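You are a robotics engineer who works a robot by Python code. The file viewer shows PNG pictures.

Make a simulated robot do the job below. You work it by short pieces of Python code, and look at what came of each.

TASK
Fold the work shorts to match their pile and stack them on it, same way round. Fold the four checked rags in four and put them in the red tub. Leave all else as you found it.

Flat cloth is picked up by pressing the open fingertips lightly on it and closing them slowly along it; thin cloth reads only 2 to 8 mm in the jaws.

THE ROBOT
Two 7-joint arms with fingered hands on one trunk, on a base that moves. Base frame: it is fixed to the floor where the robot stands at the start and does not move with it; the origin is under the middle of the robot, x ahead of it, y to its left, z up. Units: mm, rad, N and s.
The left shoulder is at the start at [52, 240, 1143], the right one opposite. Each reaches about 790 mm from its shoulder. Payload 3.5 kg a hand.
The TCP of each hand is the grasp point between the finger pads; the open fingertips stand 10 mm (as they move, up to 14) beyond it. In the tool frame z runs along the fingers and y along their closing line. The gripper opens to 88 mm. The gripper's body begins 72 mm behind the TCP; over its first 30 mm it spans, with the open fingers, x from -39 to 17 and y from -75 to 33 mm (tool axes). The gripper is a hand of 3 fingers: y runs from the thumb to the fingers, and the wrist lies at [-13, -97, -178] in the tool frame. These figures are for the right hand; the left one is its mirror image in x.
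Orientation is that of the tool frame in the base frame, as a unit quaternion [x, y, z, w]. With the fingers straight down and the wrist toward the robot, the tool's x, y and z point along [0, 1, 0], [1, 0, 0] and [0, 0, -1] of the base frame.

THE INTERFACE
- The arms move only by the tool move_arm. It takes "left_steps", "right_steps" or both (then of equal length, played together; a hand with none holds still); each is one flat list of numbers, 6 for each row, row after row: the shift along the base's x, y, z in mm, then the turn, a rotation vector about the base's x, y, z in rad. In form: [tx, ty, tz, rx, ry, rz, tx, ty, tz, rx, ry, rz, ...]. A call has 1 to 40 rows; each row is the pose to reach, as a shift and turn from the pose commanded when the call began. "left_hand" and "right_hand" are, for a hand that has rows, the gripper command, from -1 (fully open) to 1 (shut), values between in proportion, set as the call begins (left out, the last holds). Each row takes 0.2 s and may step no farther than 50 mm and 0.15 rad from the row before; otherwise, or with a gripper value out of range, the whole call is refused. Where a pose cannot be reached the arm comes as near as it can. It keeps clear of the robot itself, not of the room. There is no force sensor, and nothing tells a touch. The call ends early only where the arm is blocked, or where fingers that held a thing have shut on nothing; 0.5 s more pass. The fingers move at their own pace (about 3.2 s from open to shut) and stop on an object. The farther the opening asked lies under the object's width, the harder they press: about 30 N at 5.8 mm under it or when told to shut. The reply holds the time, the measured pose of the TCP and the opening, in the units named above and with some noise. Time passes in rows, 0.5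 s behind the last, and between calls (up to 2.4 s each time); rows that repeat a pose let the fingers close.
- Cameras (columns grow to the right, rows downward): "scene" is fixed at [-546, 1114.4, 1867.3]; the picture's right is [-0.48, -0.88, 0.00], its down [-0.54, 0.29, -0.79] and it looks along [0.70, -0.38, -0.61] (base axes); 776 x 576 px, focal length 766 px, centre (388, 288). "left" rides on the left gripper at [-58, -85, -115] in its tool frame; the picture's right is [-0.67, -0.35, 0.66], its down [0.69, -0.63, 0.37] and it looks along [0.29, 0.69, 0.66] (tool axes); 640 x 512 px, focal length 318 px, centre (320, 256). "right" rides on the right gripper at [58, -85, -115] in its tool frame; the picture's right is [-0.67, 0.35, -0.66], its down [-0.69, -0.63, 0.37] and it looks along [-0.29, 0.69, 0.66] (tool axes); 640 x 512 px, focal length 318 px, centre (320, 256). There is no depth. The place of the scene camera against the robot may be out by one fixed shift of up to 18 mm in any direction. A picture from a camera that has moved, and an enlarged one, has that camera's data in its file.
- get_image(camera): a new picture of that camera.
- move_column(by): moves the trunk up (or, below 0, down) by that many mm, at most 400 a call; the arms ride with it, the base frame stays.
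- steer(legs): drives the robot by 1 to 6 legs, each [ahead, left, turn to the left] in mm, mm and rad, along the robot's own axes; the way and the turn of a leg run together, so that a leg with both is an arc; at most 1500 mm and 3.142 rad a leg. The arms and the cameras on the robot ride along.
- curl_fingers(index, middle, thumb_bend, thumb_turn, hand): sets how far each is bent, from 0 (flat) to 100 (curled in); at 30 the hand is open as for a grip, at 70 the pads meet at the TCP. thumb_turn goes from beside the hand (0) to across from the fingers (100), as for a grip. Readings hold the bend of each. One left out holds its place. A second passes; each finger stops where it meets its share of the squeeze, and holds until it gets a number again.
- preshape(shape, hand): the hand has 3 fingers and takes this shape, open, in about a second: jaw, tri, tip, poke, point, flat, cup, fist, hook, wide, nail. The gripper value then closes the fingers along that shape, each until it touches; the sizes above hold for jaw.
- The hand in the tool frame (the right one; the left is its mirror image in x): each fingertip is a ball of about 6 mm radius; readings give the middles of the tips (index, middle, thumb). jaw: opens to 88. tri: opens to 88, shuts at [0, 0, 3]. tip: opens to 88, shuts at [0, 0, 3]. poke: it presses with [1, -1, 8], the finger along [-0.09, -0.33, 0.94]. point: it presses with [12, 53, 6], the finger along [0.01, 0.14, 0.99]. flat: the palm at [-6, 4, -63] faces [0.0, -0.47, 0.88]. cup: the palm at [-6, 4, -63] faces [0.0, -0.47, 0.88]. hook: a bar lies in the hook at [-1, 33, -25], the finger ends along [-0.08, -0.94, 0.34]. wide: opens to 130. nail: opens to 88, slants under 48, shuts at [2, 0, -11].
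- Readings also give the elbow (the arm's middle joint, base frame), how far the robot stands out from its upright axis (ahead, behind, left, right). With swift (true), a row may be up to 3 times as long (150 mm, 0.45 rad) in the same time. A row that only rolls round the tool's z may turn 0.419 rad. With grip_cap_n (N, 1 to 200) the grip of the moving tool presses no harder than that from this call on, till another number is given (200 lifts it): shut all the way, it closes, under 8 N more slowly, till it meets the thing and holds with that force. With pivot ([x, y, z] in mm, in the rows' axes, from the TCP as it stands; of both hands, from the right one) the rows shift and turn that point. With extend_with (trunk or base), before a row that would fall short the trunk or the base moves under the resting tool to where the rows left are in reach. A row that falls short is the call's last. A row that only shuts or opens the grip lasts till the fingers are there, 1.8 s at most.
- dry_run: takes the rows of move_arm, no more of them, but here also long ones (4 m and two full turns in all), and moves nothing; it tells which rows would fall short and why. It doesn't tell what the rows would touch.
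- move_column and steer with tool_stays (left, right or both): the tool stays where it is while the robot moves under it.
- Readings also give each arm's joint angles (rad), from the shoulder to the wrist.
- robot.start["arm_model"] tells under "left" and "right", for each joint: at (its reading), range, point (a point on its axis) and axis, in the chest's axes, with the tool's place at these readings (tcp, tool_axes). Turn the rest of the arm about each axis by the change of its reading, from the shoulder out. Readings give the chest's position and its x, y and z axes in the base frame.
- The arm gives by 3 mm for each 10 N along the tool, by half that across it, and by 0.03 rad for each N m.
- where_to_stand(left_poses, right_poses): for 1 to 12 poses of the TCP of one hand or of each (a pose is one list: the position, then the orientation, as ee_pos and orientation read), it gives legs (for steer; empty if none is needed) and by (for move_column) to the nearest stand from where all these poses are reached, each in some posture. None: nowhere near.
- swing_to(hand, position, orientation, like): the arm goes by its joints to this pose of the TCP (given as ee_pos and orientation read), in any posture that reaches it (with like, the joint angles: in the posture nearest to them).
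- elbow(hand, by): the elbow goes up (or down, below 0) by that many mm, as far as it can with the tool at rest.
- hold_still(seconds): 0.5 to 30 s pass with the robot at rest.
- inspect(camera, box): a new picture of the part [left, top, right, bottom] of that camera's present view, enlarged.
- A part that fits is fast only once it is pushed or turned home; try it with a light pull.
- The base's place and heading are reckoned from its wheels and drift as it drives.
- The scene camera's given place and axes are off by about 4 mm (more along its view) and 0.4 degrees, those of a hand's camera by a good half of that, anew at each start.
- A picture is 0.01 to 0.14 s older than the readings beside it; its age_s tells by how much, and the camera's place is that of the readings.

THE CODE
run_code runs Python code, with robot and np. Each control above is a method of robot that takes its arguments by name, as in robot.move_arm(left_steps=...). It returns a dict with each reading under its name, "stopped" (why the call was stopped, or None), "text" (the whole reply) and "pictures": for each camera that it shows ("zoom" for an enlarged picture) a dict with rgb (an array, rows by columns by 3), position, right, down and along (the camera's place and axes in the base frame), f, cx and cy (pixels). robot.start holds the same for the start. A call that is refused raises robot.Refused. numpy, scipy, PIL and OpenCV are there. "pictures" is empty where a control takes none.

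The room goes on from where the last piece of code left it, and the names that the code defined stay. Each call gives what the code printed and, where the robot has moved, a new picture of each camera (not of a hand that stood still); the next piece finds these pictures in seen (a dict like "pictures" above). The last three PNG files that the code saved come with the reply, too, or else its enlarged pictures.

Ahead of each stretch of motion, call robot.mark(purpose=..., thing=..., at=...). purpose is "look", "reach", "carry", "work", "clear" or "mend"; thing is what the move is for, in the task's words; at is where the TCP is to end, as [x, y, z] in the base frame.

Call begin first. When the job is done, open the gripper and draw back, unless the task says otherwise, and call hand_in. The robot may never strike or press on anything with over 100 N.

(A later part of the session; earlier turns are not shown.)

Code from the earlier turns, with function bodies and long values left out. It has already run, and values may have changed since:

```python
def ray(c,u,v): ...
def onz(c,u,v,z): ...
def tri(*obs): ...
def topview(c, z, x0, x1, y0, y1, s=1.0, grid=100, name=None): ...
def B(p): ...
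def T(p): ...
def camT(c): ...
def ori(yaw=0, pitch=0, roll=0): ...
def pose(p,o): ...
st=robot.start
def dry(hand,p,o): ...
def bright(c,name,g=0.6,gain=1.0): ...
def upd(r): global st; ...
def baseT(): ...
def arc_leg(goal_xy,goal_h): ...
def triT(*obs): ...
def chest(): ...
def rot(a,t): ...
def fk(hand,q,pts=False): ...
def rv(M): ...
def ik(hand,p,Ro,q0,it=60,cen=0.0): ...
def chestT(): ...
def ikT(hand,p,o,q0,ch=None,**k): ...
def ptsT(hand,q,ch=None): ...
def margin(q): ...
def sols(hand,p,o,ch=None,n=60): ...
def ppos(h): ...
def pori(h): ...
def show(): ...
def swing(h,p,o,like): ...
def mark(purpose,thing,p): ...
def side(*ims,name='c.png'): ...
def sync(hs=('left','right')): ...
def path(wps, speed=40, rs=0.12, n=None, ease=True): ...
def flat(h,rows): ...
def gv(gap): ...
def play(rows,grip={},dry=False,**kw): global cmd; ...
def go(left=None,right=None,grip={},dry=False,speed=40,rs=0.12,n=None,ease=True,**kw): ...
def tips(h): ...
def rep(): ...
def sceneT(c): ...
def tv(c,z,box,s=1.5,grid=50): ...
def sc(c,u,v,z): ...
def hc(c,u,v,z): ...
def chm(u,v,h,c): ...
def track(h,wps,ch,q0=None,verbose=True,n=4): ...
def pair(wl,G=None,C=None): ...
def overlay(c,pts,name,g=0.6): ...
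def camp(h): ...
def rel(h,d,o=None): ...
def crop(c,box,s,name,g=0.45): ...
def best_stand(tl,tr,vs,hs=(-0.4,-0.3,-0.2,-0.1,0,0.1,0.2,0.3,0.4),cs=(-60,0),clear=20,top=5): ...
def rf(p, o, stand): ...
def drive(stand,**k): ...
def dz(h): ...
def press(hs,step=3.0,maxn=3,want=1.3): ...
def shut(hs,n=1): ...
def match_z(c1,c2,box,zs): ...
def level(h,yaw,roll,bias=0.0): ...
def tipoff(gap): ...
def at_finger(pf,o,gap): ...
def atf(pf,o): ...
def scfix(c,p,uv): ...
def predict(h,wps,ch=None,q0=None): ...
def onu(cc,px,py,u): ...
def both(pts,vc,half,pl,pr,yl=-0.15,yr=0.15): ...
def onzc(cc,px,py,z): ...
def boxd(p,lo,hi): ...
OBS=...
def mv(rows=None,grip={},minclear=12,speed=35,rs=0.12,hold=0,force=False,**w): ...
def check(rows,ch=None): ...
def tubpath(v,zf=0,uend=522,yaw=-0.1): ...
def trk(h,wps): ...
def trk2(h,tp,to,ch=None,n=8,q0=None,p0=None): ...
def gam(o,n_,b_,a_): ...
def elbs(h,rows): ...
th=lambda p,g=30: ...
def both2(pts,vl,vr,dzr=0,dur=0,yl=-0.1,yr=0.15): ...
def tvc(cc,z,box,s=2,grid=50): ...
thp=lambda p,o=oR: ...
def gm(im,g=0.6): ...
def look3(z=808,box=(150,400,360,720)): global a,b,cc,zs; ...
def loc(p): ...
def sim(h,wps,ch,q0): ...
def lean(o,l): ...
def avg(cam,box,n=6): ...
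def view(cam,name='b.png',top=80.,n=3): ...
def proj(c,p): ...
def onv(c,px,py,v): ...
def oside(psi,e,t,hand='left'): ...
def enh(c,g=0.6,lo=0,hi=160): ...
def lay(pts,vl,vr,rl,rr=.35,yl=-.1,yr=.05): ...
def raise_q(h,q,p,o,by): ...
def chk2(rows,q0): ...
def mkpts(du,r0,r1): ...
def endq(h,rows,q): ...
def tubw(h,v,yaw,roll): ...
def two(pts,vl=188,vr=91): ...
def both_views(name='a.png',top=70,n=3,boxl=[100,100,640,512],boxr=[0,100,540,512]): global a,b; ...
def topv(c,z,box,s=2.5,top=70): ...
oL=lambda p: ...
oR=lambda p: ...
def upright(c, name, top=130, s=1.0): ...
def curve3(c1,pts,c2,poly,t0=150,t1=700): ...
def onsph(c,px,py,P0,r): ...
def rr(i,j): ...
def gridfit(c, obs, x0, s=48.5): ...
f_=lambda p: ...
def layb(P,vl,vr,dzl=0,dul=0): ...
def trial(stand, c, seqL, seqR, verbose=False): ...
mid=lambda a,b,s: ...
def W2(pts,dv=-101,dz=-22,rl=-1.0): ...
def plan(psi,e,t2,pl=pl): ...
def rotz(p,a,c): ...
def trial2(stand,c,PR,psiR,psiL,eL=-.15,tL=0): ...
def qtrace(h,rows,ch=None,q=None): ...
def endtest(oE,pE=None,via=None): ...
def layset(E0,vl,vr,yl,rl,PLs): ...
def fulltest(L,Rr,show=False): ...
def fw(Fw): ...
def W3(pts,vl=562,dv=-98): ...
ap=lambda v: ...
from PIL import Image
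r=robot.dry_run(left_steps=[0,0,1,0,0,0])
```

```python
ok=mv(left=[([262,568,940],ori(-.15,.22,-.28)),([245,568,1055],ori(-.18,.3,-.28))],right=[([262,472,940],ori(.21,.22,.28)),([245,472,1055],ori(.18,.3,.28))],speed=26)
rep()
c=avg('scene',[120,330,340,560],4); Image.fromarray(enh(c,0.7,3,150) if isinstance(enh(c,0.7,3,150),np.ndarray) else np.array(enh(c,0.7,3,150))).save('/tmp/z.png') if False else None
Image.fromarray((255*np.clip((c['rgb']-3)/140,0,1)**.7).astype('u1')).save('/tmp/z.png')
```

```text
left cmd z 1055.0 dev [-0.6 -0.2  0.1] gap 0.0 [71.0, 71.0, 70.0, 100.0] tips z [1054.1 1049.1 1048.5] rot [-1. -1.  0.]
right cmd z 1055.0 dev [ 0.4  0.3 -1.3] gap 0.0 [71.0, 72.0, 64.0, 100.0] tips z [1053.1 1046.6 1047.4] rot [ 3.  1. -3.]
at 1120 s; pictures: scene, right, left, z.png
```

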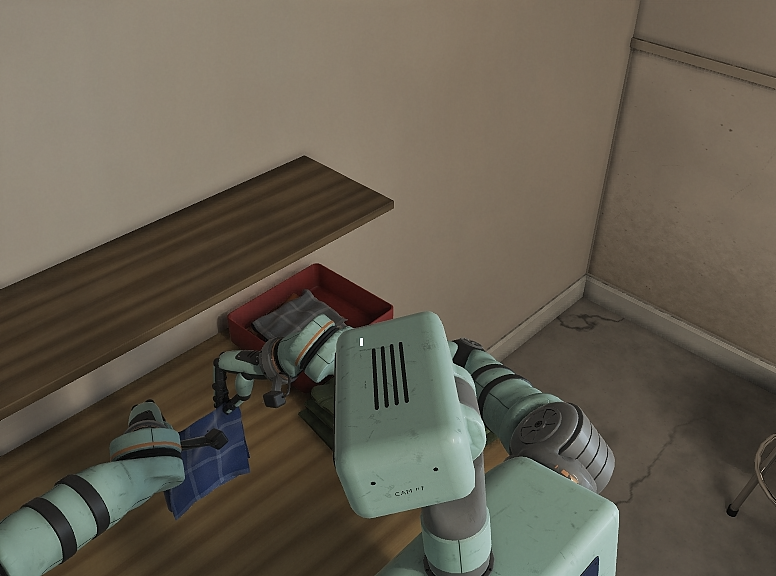

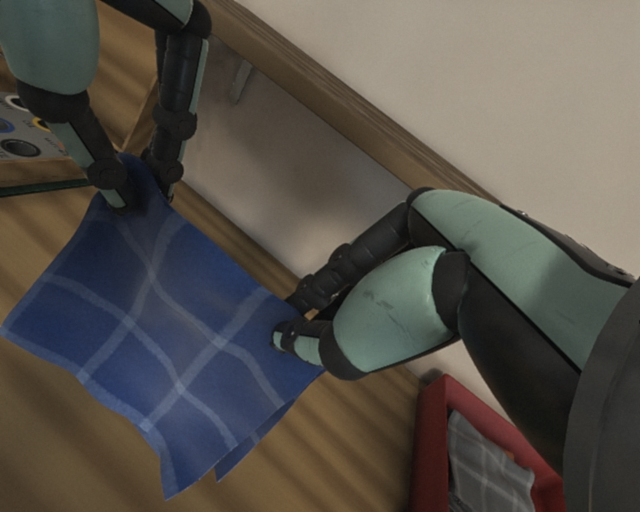

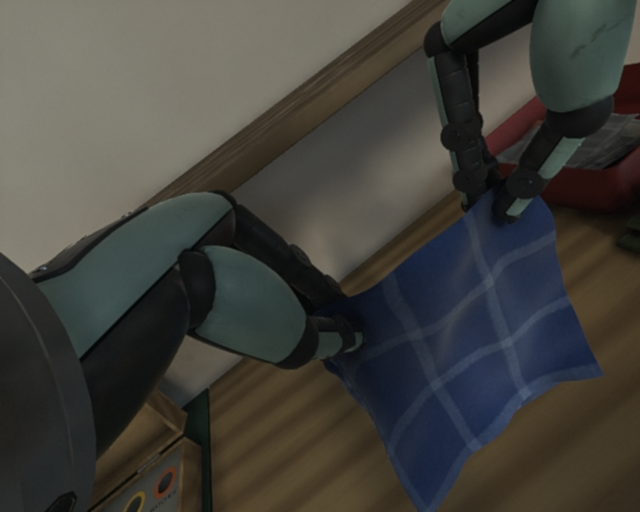

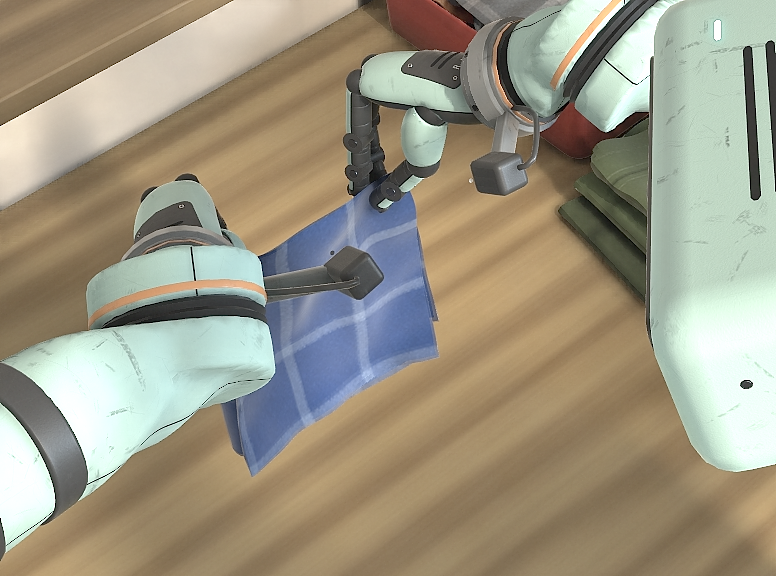

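```python
cl=camT(robot.get_image(camera='left')['pictures']['left']); cr=camT(robot.get_image(camera='right')['pictures']['right']); cs=sceneT(c)
print('right corner',tri((cl,602,376),(cr,166,498)), tri((cl,602,376),(cr,166,498),(cs,438,356)))
print('left corner',tri((cl,427,514),(cr,1,331)), tri((cl,427,514),(cr,1,331),(cs,252,476)))
print('right back corner',tri((cr,217,480),(cs,438,321)))
print('mid',tri((cl,478,452),(cr,80,380)),tri((cl,528,402),(cr,143,431)))
```

```text
right corner (array([203.5, 470. , 929.6]), [0.8, 0.8]) (array([209.4, 469.1, 911.2]), [6.6, 0.4, 6.3])
left corner (array([201.8, 594.2, 950.8]), [1.2, 1.2]) (array([211.3, 605.7, 920.4]), [7.9, 5.5, 5.3])
right back corner (array([245.9, 448.5, 887.6]), [1.1, 1.1])
mid (array([215.5, 552.5, 933.4]), [0.3, 0.3]) (array([223.9, 506.6, 918.4]), [0.2, 0.2])
at 1120 s; pictures: none, as the robot has not moved
```

```python
mark('carry','blue checked rag to the red tub',[245,166,1055])
r=drive((-276,165,0)); print(r.get('stopped'))
print(chestT()[0], ppos('left'),ppos('right'))
```

```text
None
[-252.56  176.52 1137.6 ] [ 250.22  228.49 1054.7 ] [ 251.87  133.05 1053.5 ]
at 1123 s; pictures: scene, right, left
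```

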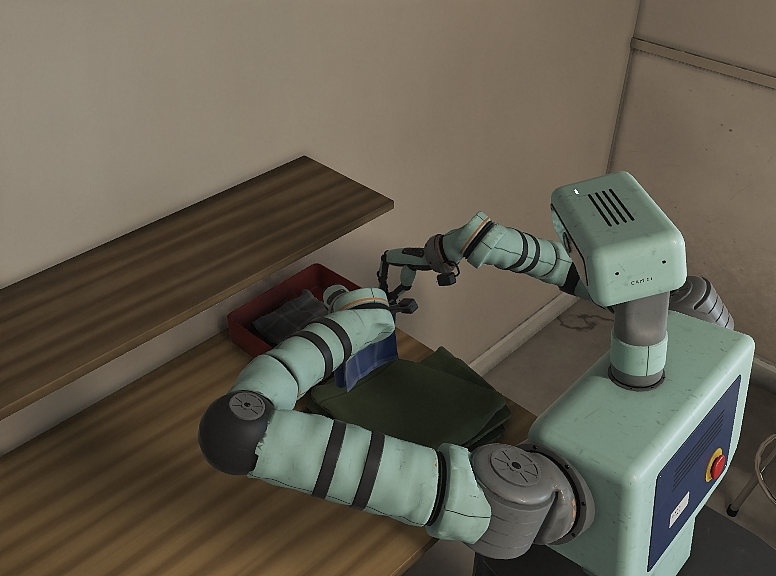

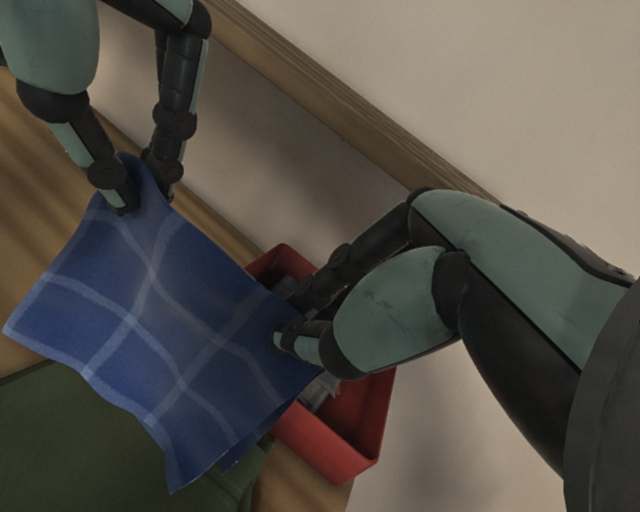

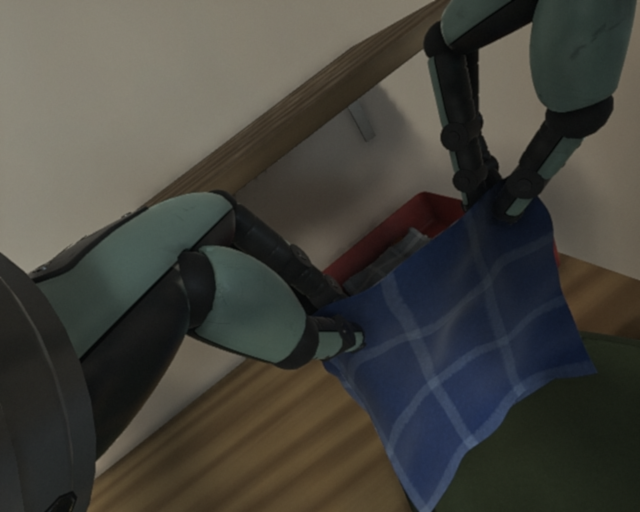

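```python
cl=camT(avg('left',[0,0,640,512],3)); cr=camT(avg('right',[0,0,640,512],3))
print(OBS)
print(cl['f'],cl['cx'],cl['rgb'].shape)
k=cl['rgb'].shape[1]/640
from PIL import ImageDraw
for nm,c_ in(('l',cl),('r',cr)):
    im=enh(c_,.7,3,150); d=ImageDraw.Draw(im)
    pts=[proj(c_,p) for p in [(362,-10,861),(608,-10,861),(608,227,861),(362,227,861),(362,-10,861)]]
    d.line(pts,fill=(255,255,0),width=1)
    pts=[proj(c_,p) for p in [(379,-100,1101),(379,700,1101)]]
    d.line(pts,fill=(0,255,0),width=1)
    im.save(f'/tmp/o_{nm}.png')
print(st['left_joint angles'],st['right_joint angles'])
```

```text
{'table': ([-20, -20, 760], [640, 1800, 802]), 'pile': ([30, -20, 800], [340, 320, 858]), 'tub': ([350, 0, 800], [610, 255, 862]), 'shelf': ([375, -15, 1100], [640, 856, 1121]), 'bottles': ([25, 870, 800], [175, 1230, 872]), 'case': ([205, 865, 800], [560, 1250, 855]), 'lid': ([535, 865, 800], [640, 1250, 1160]), 'wall': ([635, -500, 0], [700, 2000, 2500])}
317.8 320.0 (512, 640, 3)
[1.808, 1.131, -1.454, 2.164, 1.112, -1.127, 1.988] [1.119, 0.691, -0.564, 2.117, 1.213, -1.78, 1.634]
at 1124 s; pictures: o_l.png, o_r.png
```

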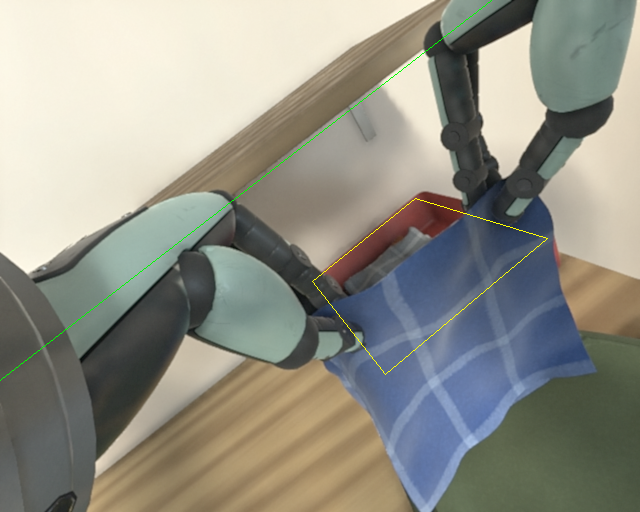

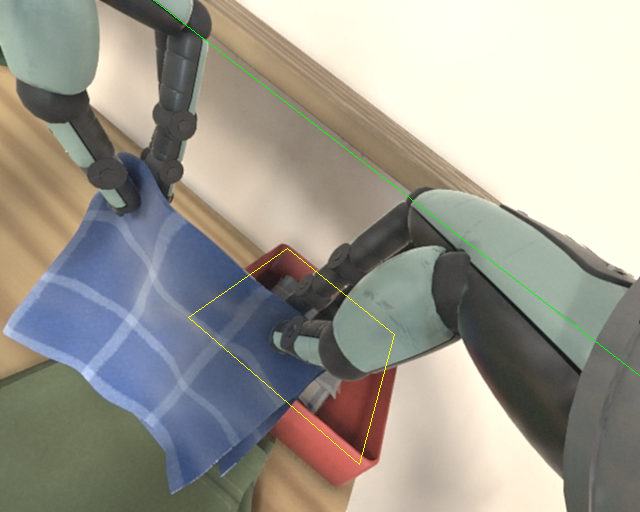

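```python
print('far right',onz(cl,422,193,861),'near right',onz(cr,370,466,861),'far left',onz(cr,285,244,861), 'near edge',onz(cr,300,408,861),onz(cr,350,455,861), 'right edge', onz(cr,390,380,861))
ch=chm(-270,176,0,-118)
P=[(295,1040,.42),(335,1015,.55),(375,990,.62),(425,972,.62),(480,958,.6),(447,972,.55),(449,957,.5),(478,938,.45),(506,914,.4),(534,888,.33),(560,862,.25)]
rows=path(two(P,188,92),30,.12)
print(len(rows['left']),check(rows,ch))
```

```text
far right [607.8  -26.21 861.  ] near right [369.92 -22.22 861.  ] far left [613.13 236.74 861.  ] near edge [367.68  72.42 861.  ] [363.97   2.7  861.  ] right edge [504.64 -21.93 861.  ]
17 ([(12, 'left', 'wrist', 'shelf', 12), (12, 'right', 'wrist', 'shelf', 12)], {'left': (array([ 1.89,  0.26, -1.34,  0.2 ,  1.98, -0.7 ,  0.3 ]), array([ 156.,  338., 1010.])), 'right': (array([ 1.64,  0.36, -0.34,  0.54,  1.1 , -0.99,  0.37]), array([159., -55., 967.]))})
at 1124 s; pictures: none, as the robot has not moved
```

```python
r=upd(robot.move_column(by=-108,tool_stays='both')); print(r.get('stopped')); sync()
print(chestT()[0], ppos('left'),ppos('right'))
print(st['left_joint angles'],st['right_joint angles'])
for vl,vr in((188,92),(164,68)):
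    P=[(295,1040,.42),(335,1015,.55),(375,990,.62),(425,970,.62),(482,952,.6)]
    rows=path(two(P,vl,vr),30,.12)
    print(len(rows['left']),chk2(rows,{}))
    print(robot.dry_run(**{h+'_steps':flat(h,rows[h][:40]) for h in rows})['text'].split('fingertips')[0][:300])
```

```text
None
[-204.27  173.79 1018.  ] [ 249.36  226.24 1056.1 ] [ 251.09  130.77 1055.  ]
[2.239, 1.274, -1.307, 2.197, 1.611, -1.323, 1.892] [1.625, 0.831, -0.483, 2.152, 1.707, -2.108, 1.95]
10 ([(22, 'left', 'back', 'shelf', 5), (22, 'right', 'back', 'shelf', 5)], {'left': (np.float64(1060.0), array([ 142.,  503., 1060.])), 'right': (np.float64(878.0), array([ 119., -148.,  896.]))}, {'left': (0.35, np.float64(0.0)), 'right': (0.36, np.float64(0.0))})
every row is in reach
left 
11 ([(21, 'left', 'back', 'shelf', 6), (21, 'right', 'back', 'shelf', 6)], {'left': (np.float64(1062.0), array([ 148.,  483., 1062.])), 'right': (np.float64(869.0), array([ 113., -155.,  888.]))}, {'left': (0.34, np.float64(0.0)), 'right': (0.34, np.float64(0.0))})
every row is in reach
left
at 1128 s; pictures: scene
```

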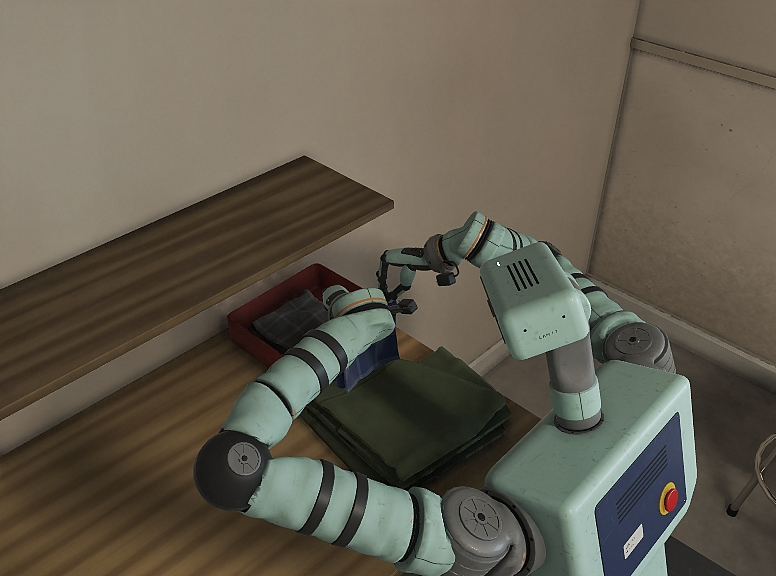

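```python
mark('carry','blue checked rag into the red tub',[560,118,862])
def two2(pts):
    return dict(left=[([u,v+47.8,z],ori(-.18,p,-.28)) for u,v,z,p in pts],right=[([u,v-47.8,z],ori(.18,p,.28)) for u,v,z,p in pts])
ok=mv(**two2([(295,148,1042,.42),(335,126,1017,.55),(375,118,991,.62),(425,118,970,.62),(484,118,952,.6)]),speed=24)
rep()
c=avg('scene',[200,240,420,420],4); enh(c,.7,3,140).save('/tmp/z.png')
```

```text
[(20, 'left', 'back', 'shelf', 7), (20, 'right', 'back', 'shelf', 7)] every row is in reach
left  {'left': (array([ 1.9 ,  0.78, -1.44,  1.39,  0.71, -0.72,  1.74]), array([ 148.,  483., 1060.])), 'right': (array([ 1.28,  0.6 , -0.34,  1.48,  0.89, -1.06,  0.81]), array([ 114., -159.,  894.]))}
left cmd z 952.0 dev [ 1.1 -0.7 -0.8] gap 0.0 [71.0, 71.0, 70.0, 100.0] tips z [950.6 945.2 940.4] rot [-1.  1.  0.]
right cmd z 952.0 dev [ 0.4 -0.5 -2. ] gap 0.0 [71.0, 72.0, 64.0, 100.0] tips z [949.9 943.2 940.3] rot [ 3.  3. -1.]
at 1131 s; pictures: scene, right, left, z.png
```

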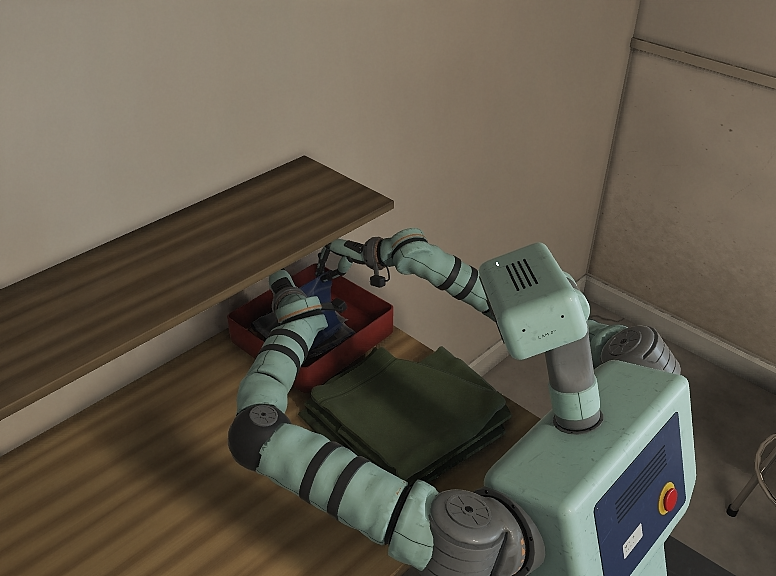

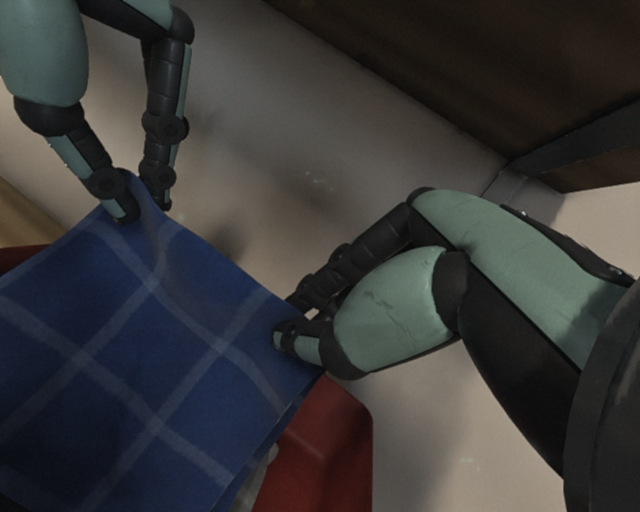

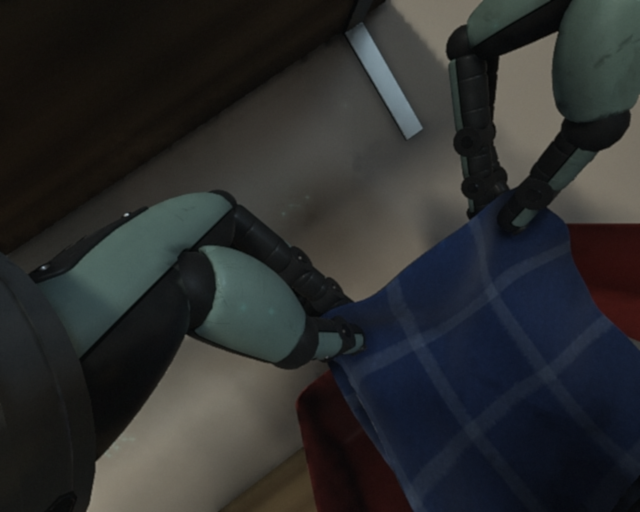

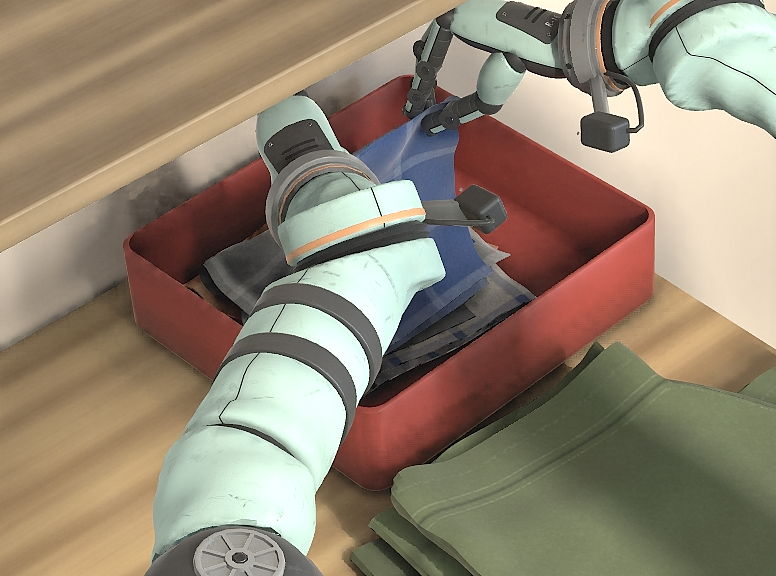

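```python
c=avg('scene',[280,260,380,360],8); enh(c,.7,3,120).save('/tmp/z.png')
print(c['rgb'].shape, tips('right'))
cs=sceneT(c)
print([np.round(proj(cs,p)) for p in tips('right')])
cl=camT(avg('left',[0,0,640,512],4)); cr=camT(avg('right',[0,0,640,512],4))
enh(cl,.6,3,110).save('/tmp/l.png'); enh(cr,.6,3,110).save('/tmp/r.png')
```

```text
(576, 776, 3) [[485.32  75.34 949.92]
 [488.06  61.22 943.21]
 [474.15  70.44 940.33]]
[array([360.,  59.]), array([386.,  54.]), array([392.,  88.])]
at 1131 s; pictures: z.png, l.png, r.png
```

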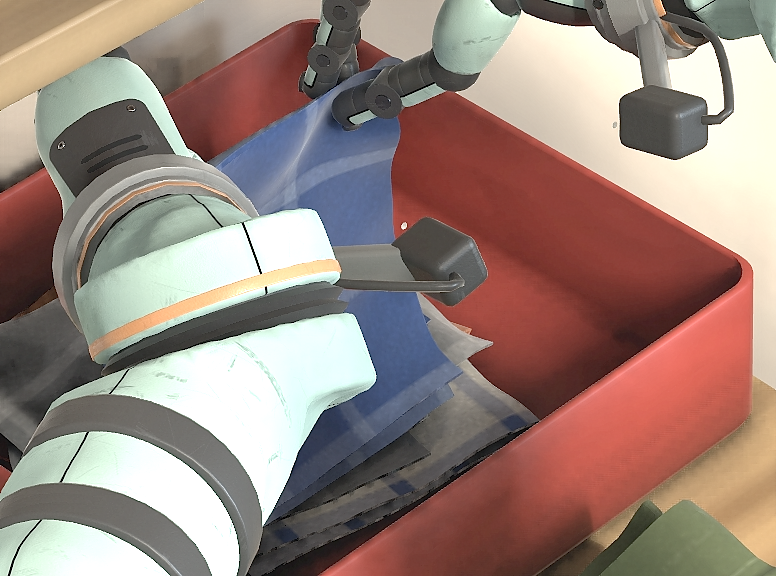

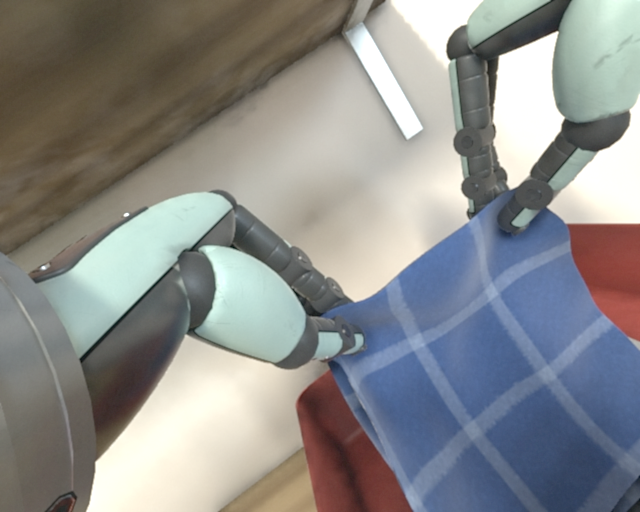

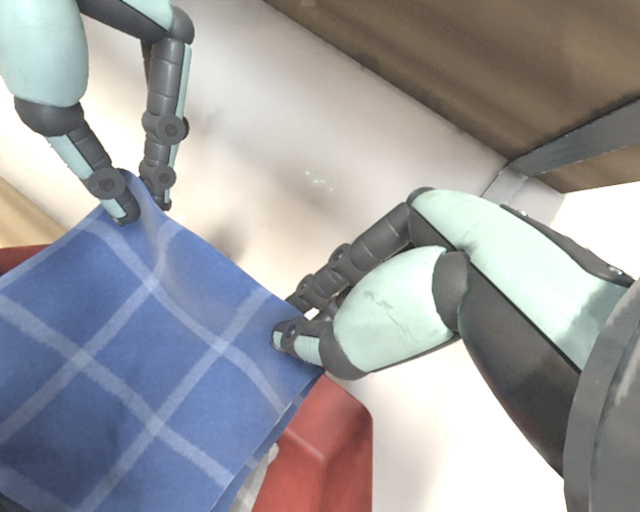

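```python
cf,e=scfix(c,tips('right')[2],(346,113)); print(e)
for nm,uv in dict(top_corner=(463,372),second=(452,395),edge_mid=(350,452),edge_l=(280,492),second_l=(283,513),grey=(430,456),white=(535,420),grey2=(493,343)).items():
    print(nm,[onz(cf,*uv,z).round() for z in (825,835,845)])
print('left cam right edge',[onz(cl,625,510,z).round() for z in (825,835,845)], 'right cam',[onz(cr,10,500,z).round() for z in (825,835,845)])
```

```text
[ -6.89 -15.93   6.14]
top_corner [array([445.,  47., 825.]), array([436.,  55., 835.]), array([427.,  63., 845.])]
second [array([438.,  59., 825.]), array([429.,  66., 835.]), array([420.,  74., 845.])]
edge_mid [array([440., 106., 825.]), array([431., 113., 835.]), array([422., 120., 845.])]
edge_l [array([441., 138., 825.]), array([432., 144., 835.]), array([423., 151., 845.])]
second_l [array([432., 144., 825.]), array([423., 151., 835.]), array([414., 158., 845.])]
grey [array([418.,  87., 825.]), array([410.,  94., 835.]), array([401., 102., 845.])]
white [array([406.,  47., 825.]), array([398.,  55., 835.]), array([389.,  62., 845.])]
grey2 [array([449.,  28., 825.]), array([440.,  36., 835.]), array([431.,  44., 845.])]
left cam right edge [array([436., 115., 825.]), array([430., 117., 835.]), array([425., 120., 845.])] right cam [array([435., 125., 825.]), array([430., 122., 835.]), array([425., 119., 845.])]
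at 1131 s; pictures: none, as the robot has not moved
```

```python
ok=mv(**two2([(506,118,939,.53),(529,118,920,.44),(549,118,896,.34),(564,118,874,.25)]),speed=16)
rep()
cl=camT(avg('left',[0,0,640,512],4)); cr=camT(avg('right',[0,0,640,512],4))
enh(cl,.6,3,110).save('/tmp/l.png'); enh(cr,.6,3,110).save('/tmp/r.png')
c=avg('scene',[220,250,400,400],6); enh(c,.7,3,120).save('/tmp/z.png')
```

```text
[(13, 'left', 'wrist', 'shelf', 2), (13, 'right', 'wrist', 'shelf', 2)] left hand would fall short: row 8, 9 (row 8: the arm is stretched; short by 9.0 mm and 0.035 rad; the last pose is in reach with the trunk moved by -50.0 mm; with extend_with the robot looks for a place from which the rows are in reach)
left  {'left': (array([ 1.89,  0.19, -1.32,  0.11,  2.01, -0.74,  0.26]), array([ 148.,  315., 1009.])), 'right': (array([ 1.7 ,  0.39, -0.4 ,  0.43,  1.22, -0.96,  0.28]), array([159., -60., 990.]))}
NOT MOVED
left cmd z 952.0 dev [ 1.1 -0.7 -0.8] gap 0.0 [71.0, 71.0, 70.0, 100.0] tips z [950.6 945.2 940.4] rot [-1.  1.  0.]
right cmd z 952.0 dev [ 0.4 -0.5 -2. ] gap 0.0 [71.0, 72.0, 64.0, 100.0] tips z [949.9 943.2 940.3] rot [ 3.  3. -1.]
at 1131 s; pictures: scene, l.png, r.png, z.png
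```

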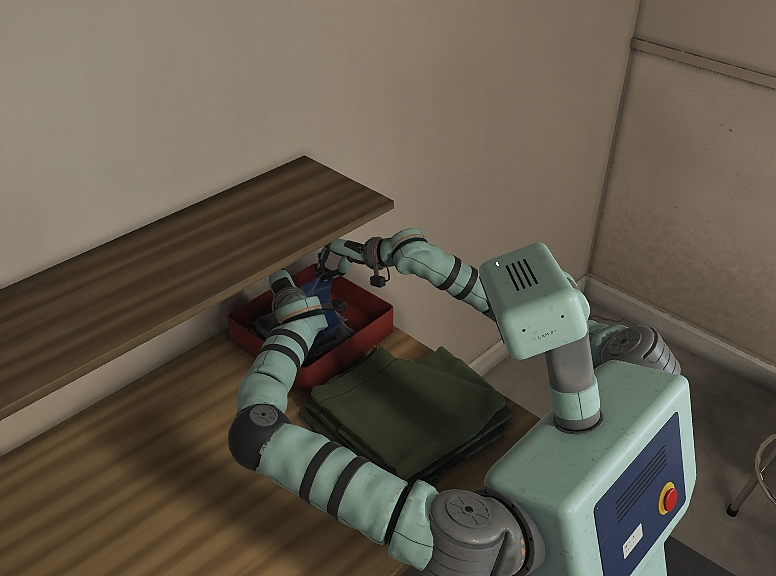

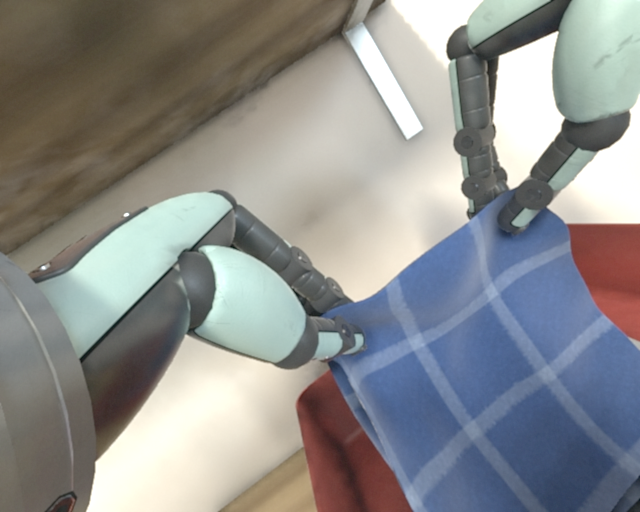

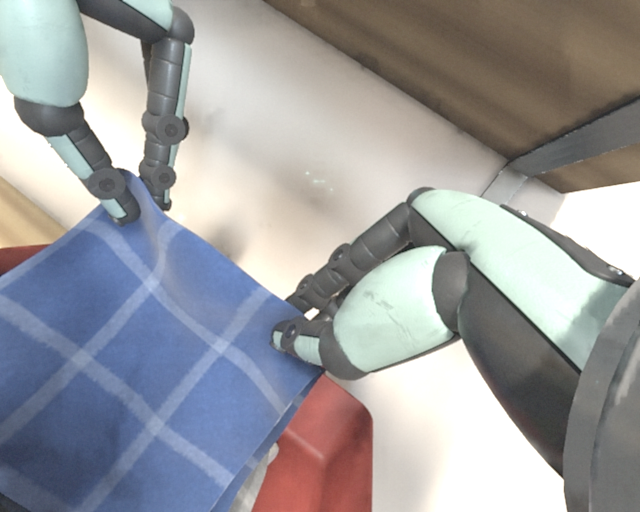

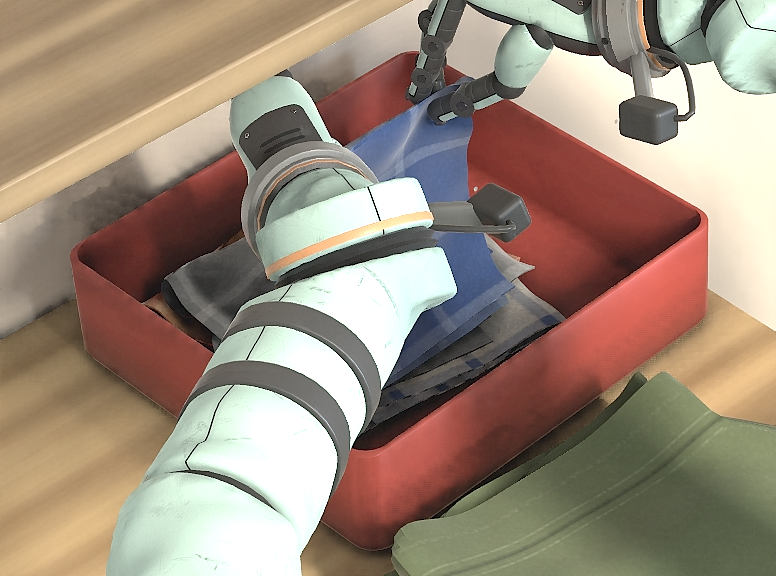

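```python
for pe in (.36,.42,.48):
    rows=path(two2([(506,118,939,.58),(529,118,920,(.58*2+pe)/3),(549,118,896,(.58+2*pe)/3),(564,118,876,pe)]),16,.12)
    print(pe,len(rows['left']),chk2(rows,{}),check(rows)[1])
    print(robot.dry_run(**{h+'_steps':flat(h,rows[h][:40]) for h in rows})['text'].split('fingertips')[0][:300])
    for h in rows:
        p,o=rows[h][-1]; print(h,'cam',(p+o.apply([58 if h=='right' else -58,-85,-115])).round(),'thumb open',(p+o.apply([0,-20,3])).round(),'fing',(p+o.apply([-9 if h=='right' else 9,20,5])).round())
```

```text
0.36 8 ([(23, 'left', 'wrist', 'shelf', 2), (23, 'right', 'wrist', 'shelf', 2)], {'left': (np.float64(1015.0), array([ 156.,  347., 1015.])), 'right': (np.float64(897.0), array([152., -87., 955.]))}, {'left': (0.31, np.float64(0.1)), 'right': (0.65, np.float64(0.1))}) {'left': (array([ 1.89,  0.3 , -1.46,  0.34,  1.88, -0.53,  0.43]), array([ 156.,  347., 1015.])), 'right': (array([ 1.57,  0.45, -0.43,  0.68,  1.14, -0.89,  0.37]), array([152., -87., 955.]))}
every row is in reach
left 
left cam [438. 164. 964.] thumb open [546. 168. 866.] fing [586. 169. 876.]
right cam [438.  72. 964.] thumb open [546.  68. 866.] fing [586.  67. 876.]
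0.42 8 ([(24, 'left', 'wrist', 'shelf', 1), (24, 'right', 'wrist', 'shelf', 1)], {'left': (np.float64(1021.0), array([ 160.,  372., 1021.])), 'right': (np.float64(897.0), array([148., -96., 942.]))}, {'left': (0.49, np.float64(0.1)), 'right': (0.73, np.float64(0.0))}) {'left': (array([ 1.9 ,  0.39, -1.59,  0.53,  1.71, -0.4 ,  0.66]), array([ 160.,  372., 1021.])), 'right': (array([ 1.52,  0.46, -0.43,  0.76,  1.1 , -0.83,  0.39]), array([148., -96., 942.]))}
every row is in reach
left 
left cam [433. 165. 957.] thumb open [547. 168. 865.] fing [586. 169. 877.]
right cam [433.  71. 957.] thumb open [547.  68. 865.] fing [586.  67. 877.]
0.48 8 ([(24, 'left', 'wrist', 'shelf', 1), (24, 'right', 'wrist', 'shelf', 1)], {'left': (np.float64(1028.0), array([ 161.,  383., 1028.])), 'right': (np.float64(897.0), array([ 144., -104.,  930.]))}, {'left': (0.6, np.float64(0.1)), 'right': (0.79, np.float64(0.0))}) {'left': (array([ 1.92,  0.43, -1.72,  0.63,  1.48, -0.28,  0.93]), array([ 161.,  383., 1028.])), 'right': (array([ 1.48,  0.47, -0.44,  0.83,  1.05, -0.77,  0.39]), array([ 144., -104.,  930.]))}
every row is in reach
left 
left cam [428. 166. 949.] thumb open [548. 168. 864.] fing [586. 169. 879.]
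right cam [428.  70. 949.] thumb open [548.  68. 864.] fing [586.  67. 879.]
at 1131 s; pictures: scene
```

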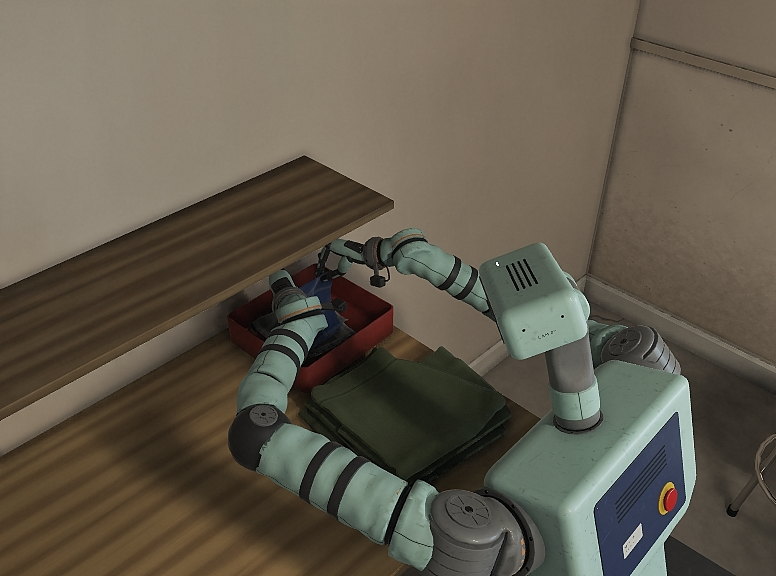

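```python
pe=.4
ok=mv(**two2([(506,118,939,.58),(529,118,920,(.58*2+pe)/3),(549,118,896,(.58+2*pe)/3),(564,118,876,pe)]),speed=16)
rep()
cl=camT(avg('left',[0,0,640,512],4)); cr=camT(avg('right',[0,0,640,512],4))
enh(cl,.6,3,110).save('/tmp/l.png'); enh(cr,.6,3,110).save('/tmp/r.png')
c=avg('scene',[220,250,400,400],6); enh(c,.7,3,120).save('/tmp/z.png')
```

```text
[(24, 'left', 'wrist', 'shelf', 2), (24, 'right', 'wrist', 'shelf', 1)] every row is in reach
left  {'left': (array([ 1.89,  0.37, -1.55,  0.48,  1.77, -0.44,  0.58]), array([ 160.,  366., 1019.])), 'right': (array([ 1.53,  0.46, -0.43,  0.74,  1.11, -0.85,  0.38]), array([150., -93., 946.]))}
dev left [ 4.5 -1.5 -1.9]
left cmd z 876.0 dev [ 4.5 -1.5 -1.9] gap 0.0 [71.0, 71.0, 70.0, 100.0] tips z [874.  867.6 866.2] rot [3. 4. 3.]
right cmd z 876.0 dev [ 0.8 -1.  -1.3] gap 0.0 [71.0, 72.0, 64.0, 100.0] tips z [874.2 867.6 867.2] rot [2. 3. 1.]
at 1134 s; pictures: scene, right, left, l.png, r.png, z.png
```

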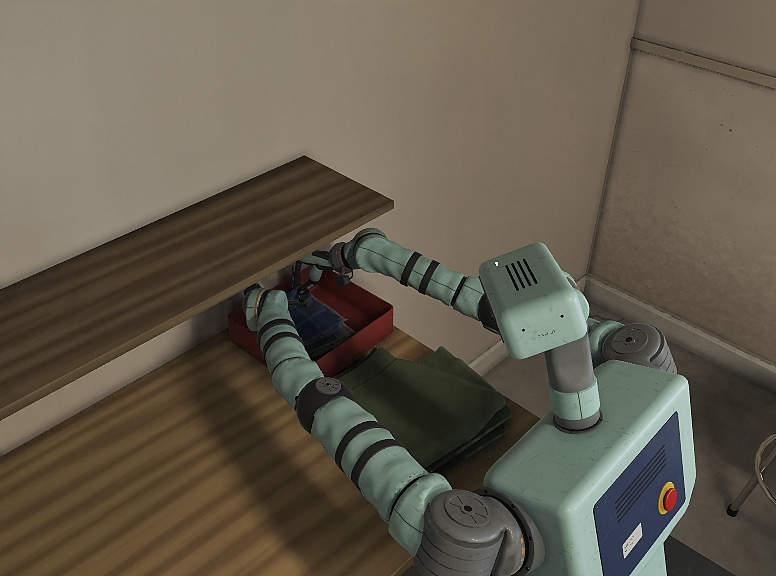

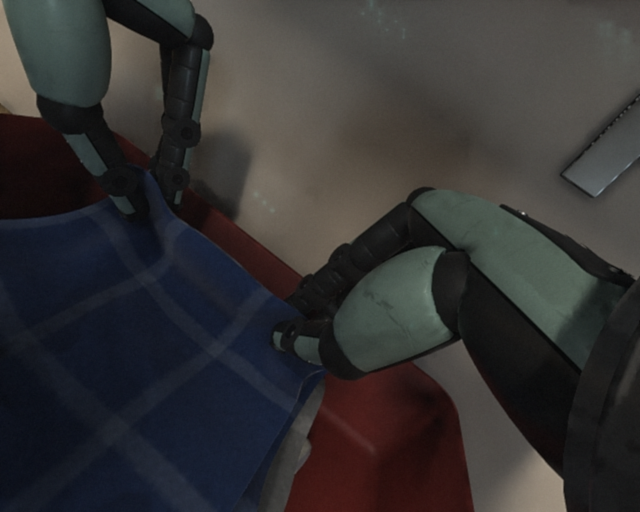

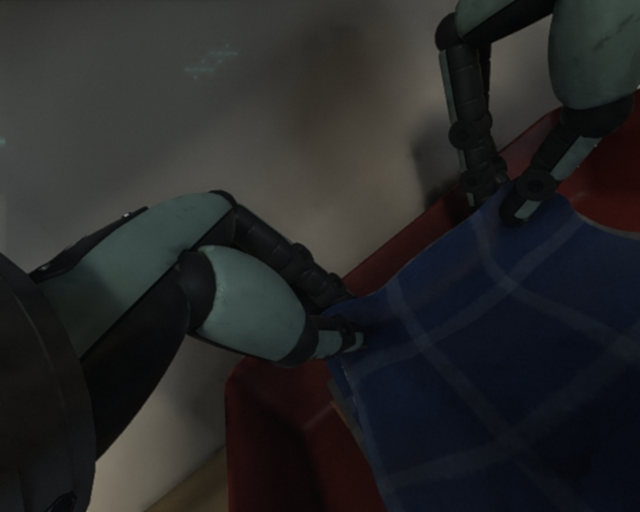

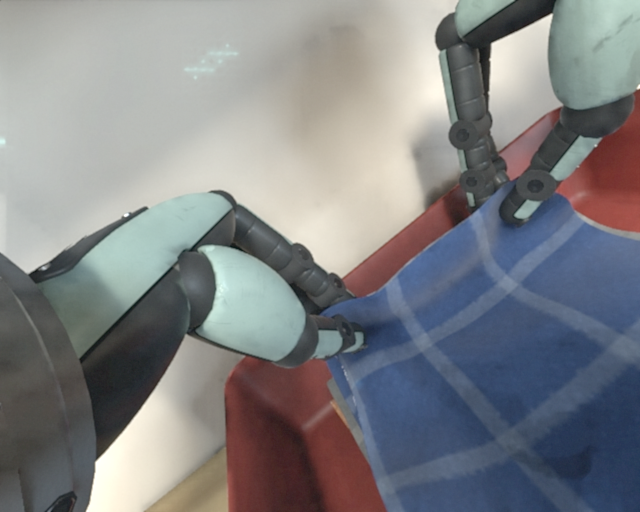

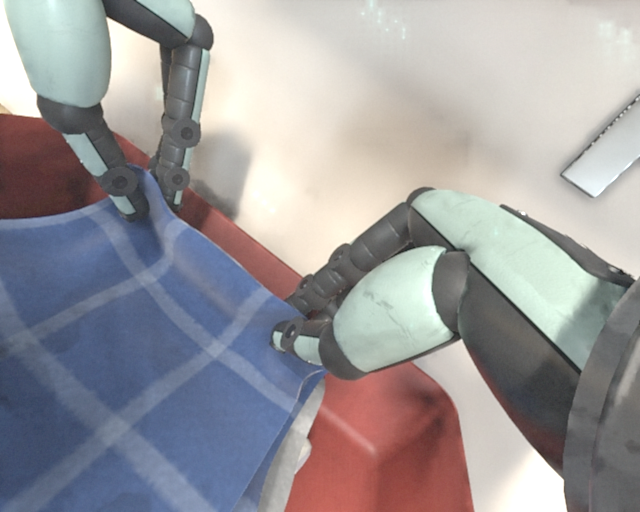

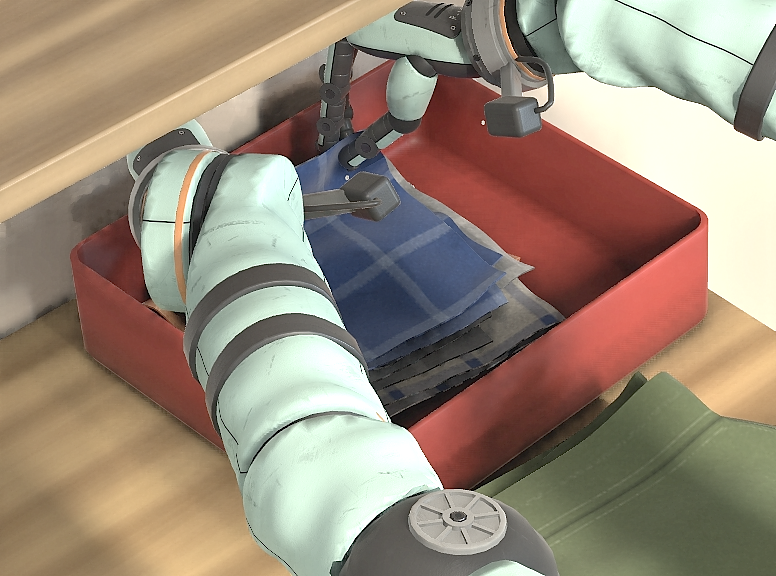

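```python
mark('clear','blue checked rag',[520,118,925])
ok=mv(**two2([(563,118,890,.42),(548,118,908,.48),(515,118,926,.52)]),speed=14,hold=5,grip={'left':gv(32),'right':gv(32)},grip_cap_n=200)
rep()
cl=camT(avg('left',[0,0,640,512],4)); cr=camT(avg('right',[0,0,640,512],4))
enh(cl,.6,3,110).save('/tmp/l.png'); enh(cr,.6,3,110).save('/tmp/r.png')
c=avg('scene',[220,250,400,400],6); enh(c,.7,3,120).save('/tmp/z.png')
```

```text
[(23, 'left', 'wrist', 'shelf', 11), (23, 'right', 'wrist', 'shelf', 10)] every row is in reach
left  {'left': (array([ 1.99,  0.69, -1.63,  1.16,  0.88, -0.52,  1.63]), array([ 155.,  451., 1071.])), 'right': (array([ 1.36,  0.58, -0.4 ,  1.27,  0.96, -1.  ,  0.72]), array([ 129., -145.,  910.]))}
left cmd z 926.0 dev [ 1.4 -0.4 -0.8] gap 31.8 [55.0, 55.0, 56.0, 100.0] tips z [934.4 931.3 911.7] rot [-3.  5.  6.]
right cmd z 926.0 dev [ 0.8 -0.6 -2. ] gap 31.8 [56.0, 55.0, 55.0, 100.0] tips z [933.1 929.5 910.1] rot [0. 2. 0.]
at 1139 s; pictures: scene, right, left, l.png, r.png, z.png
```

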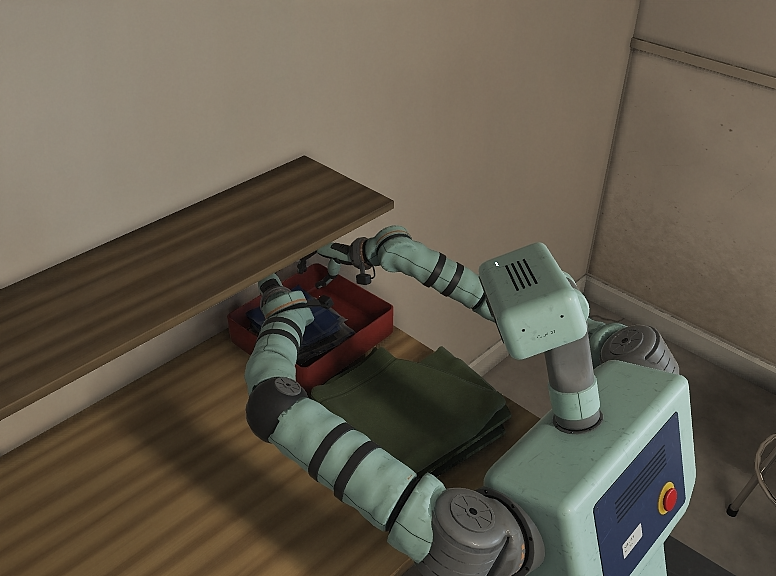

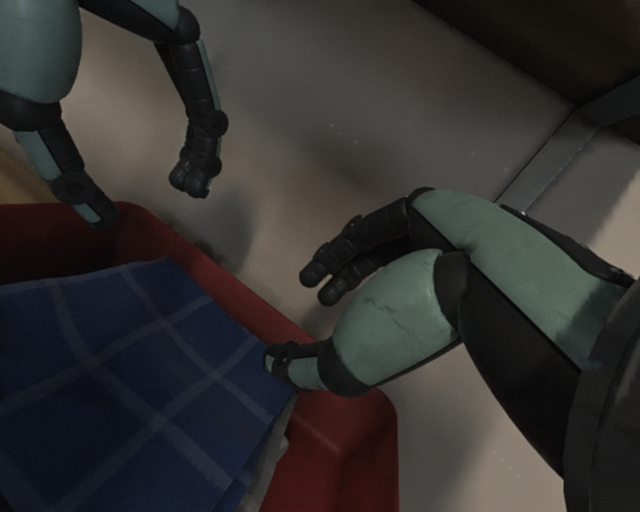

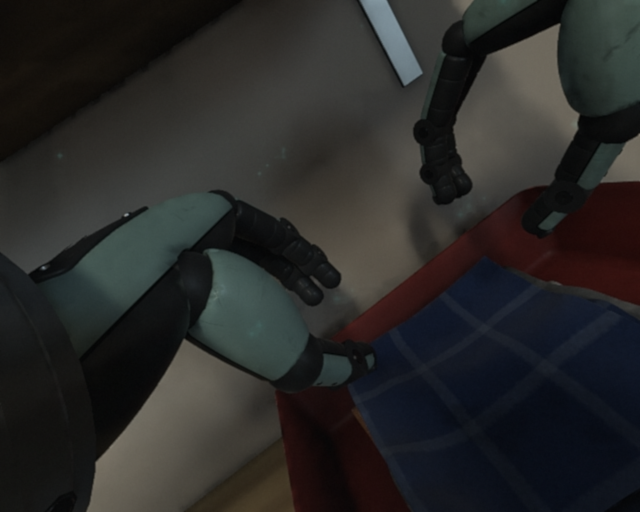

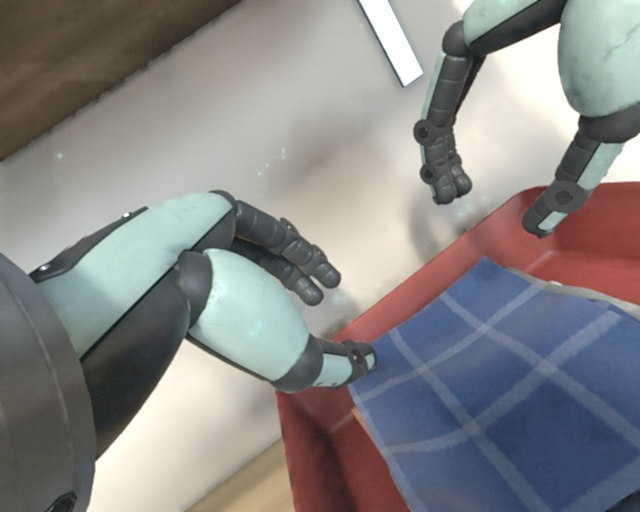

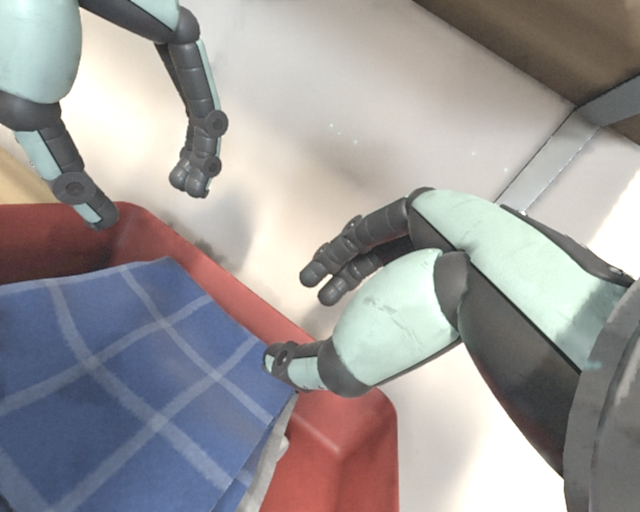

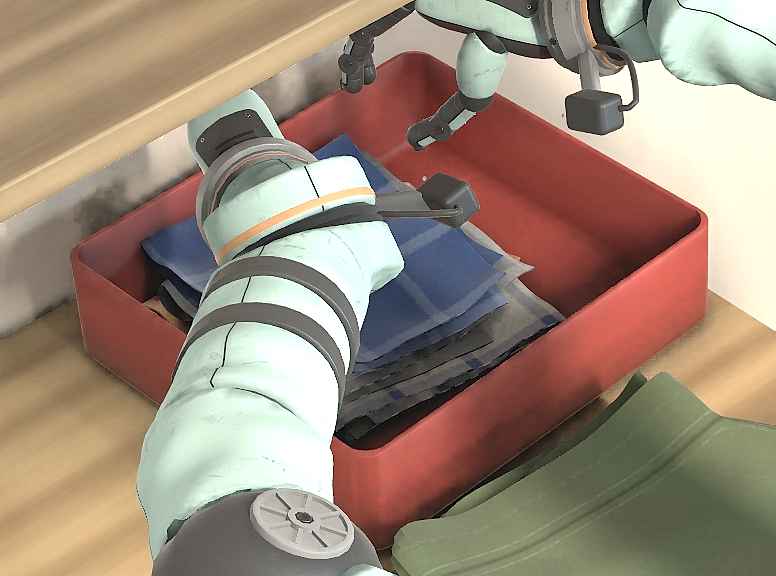

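```python
cs=sceneT(c); print([np.round(proj(cs,p)) for p in tips('right')])
cf,e=scfix(c,tips('right')[2],(417,137)); print(e)
print('far-left corner',tri((cr,168,257),(cl,349,385)),tri((cr,168,257),(cl,349,385),(cf,141,243)))
print('far-right corner',tri((cl,486,257),(cr,298,390)),tri((cl,486,257),(cr,298,390),(cf,344,132)))
for a,b in (((424,367),(165,324)),((486,330),(218,374)),((548,366),(157,423)),((473,429),(91,365))):
    print(tri((cl,*a),(cr,*b)))
print('rim corner check',tri((cl,523,190),(cr,385,392)), tri((cl,523,190),(cr,385,392),(cf,410,52)))
```

```text
[array([383.,  67.]), array([395.,  59.]), array([447., 121.])]
[ -6.64 -15.6    5.83]
far-left corner (array([580.8, 184.6, 851.3]), [7.8, 7.8]) (array([590.5, 187.4, 847. ]), [6.0, 10.0, 4.1])
far-right corner (array([578.8,  44.1, 849.3]), [6.2, 6.2]) (array([592.9,  40.4, 842.5]), [4.7, 9.1, 5.5])
(array([540.8, 139. , 847.2]), [0.5, 0.5])
(array([540. ,  92.8, 842. ]), [0.8, 0.8])
(array([490.3,  96.1, 846.1]), [1.2, 1.2])
(array([496.8, 143. , 838.1]), [0.9, 0.9])
rim corner check (array([580.1,  -4. , 882.3]), [0.7, 0.7]) (array([591. ,  -9. , 877.8]), [3.5, 1.3, 3.1])
at 1139 s; pictures: none, as the robot has not moved
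```

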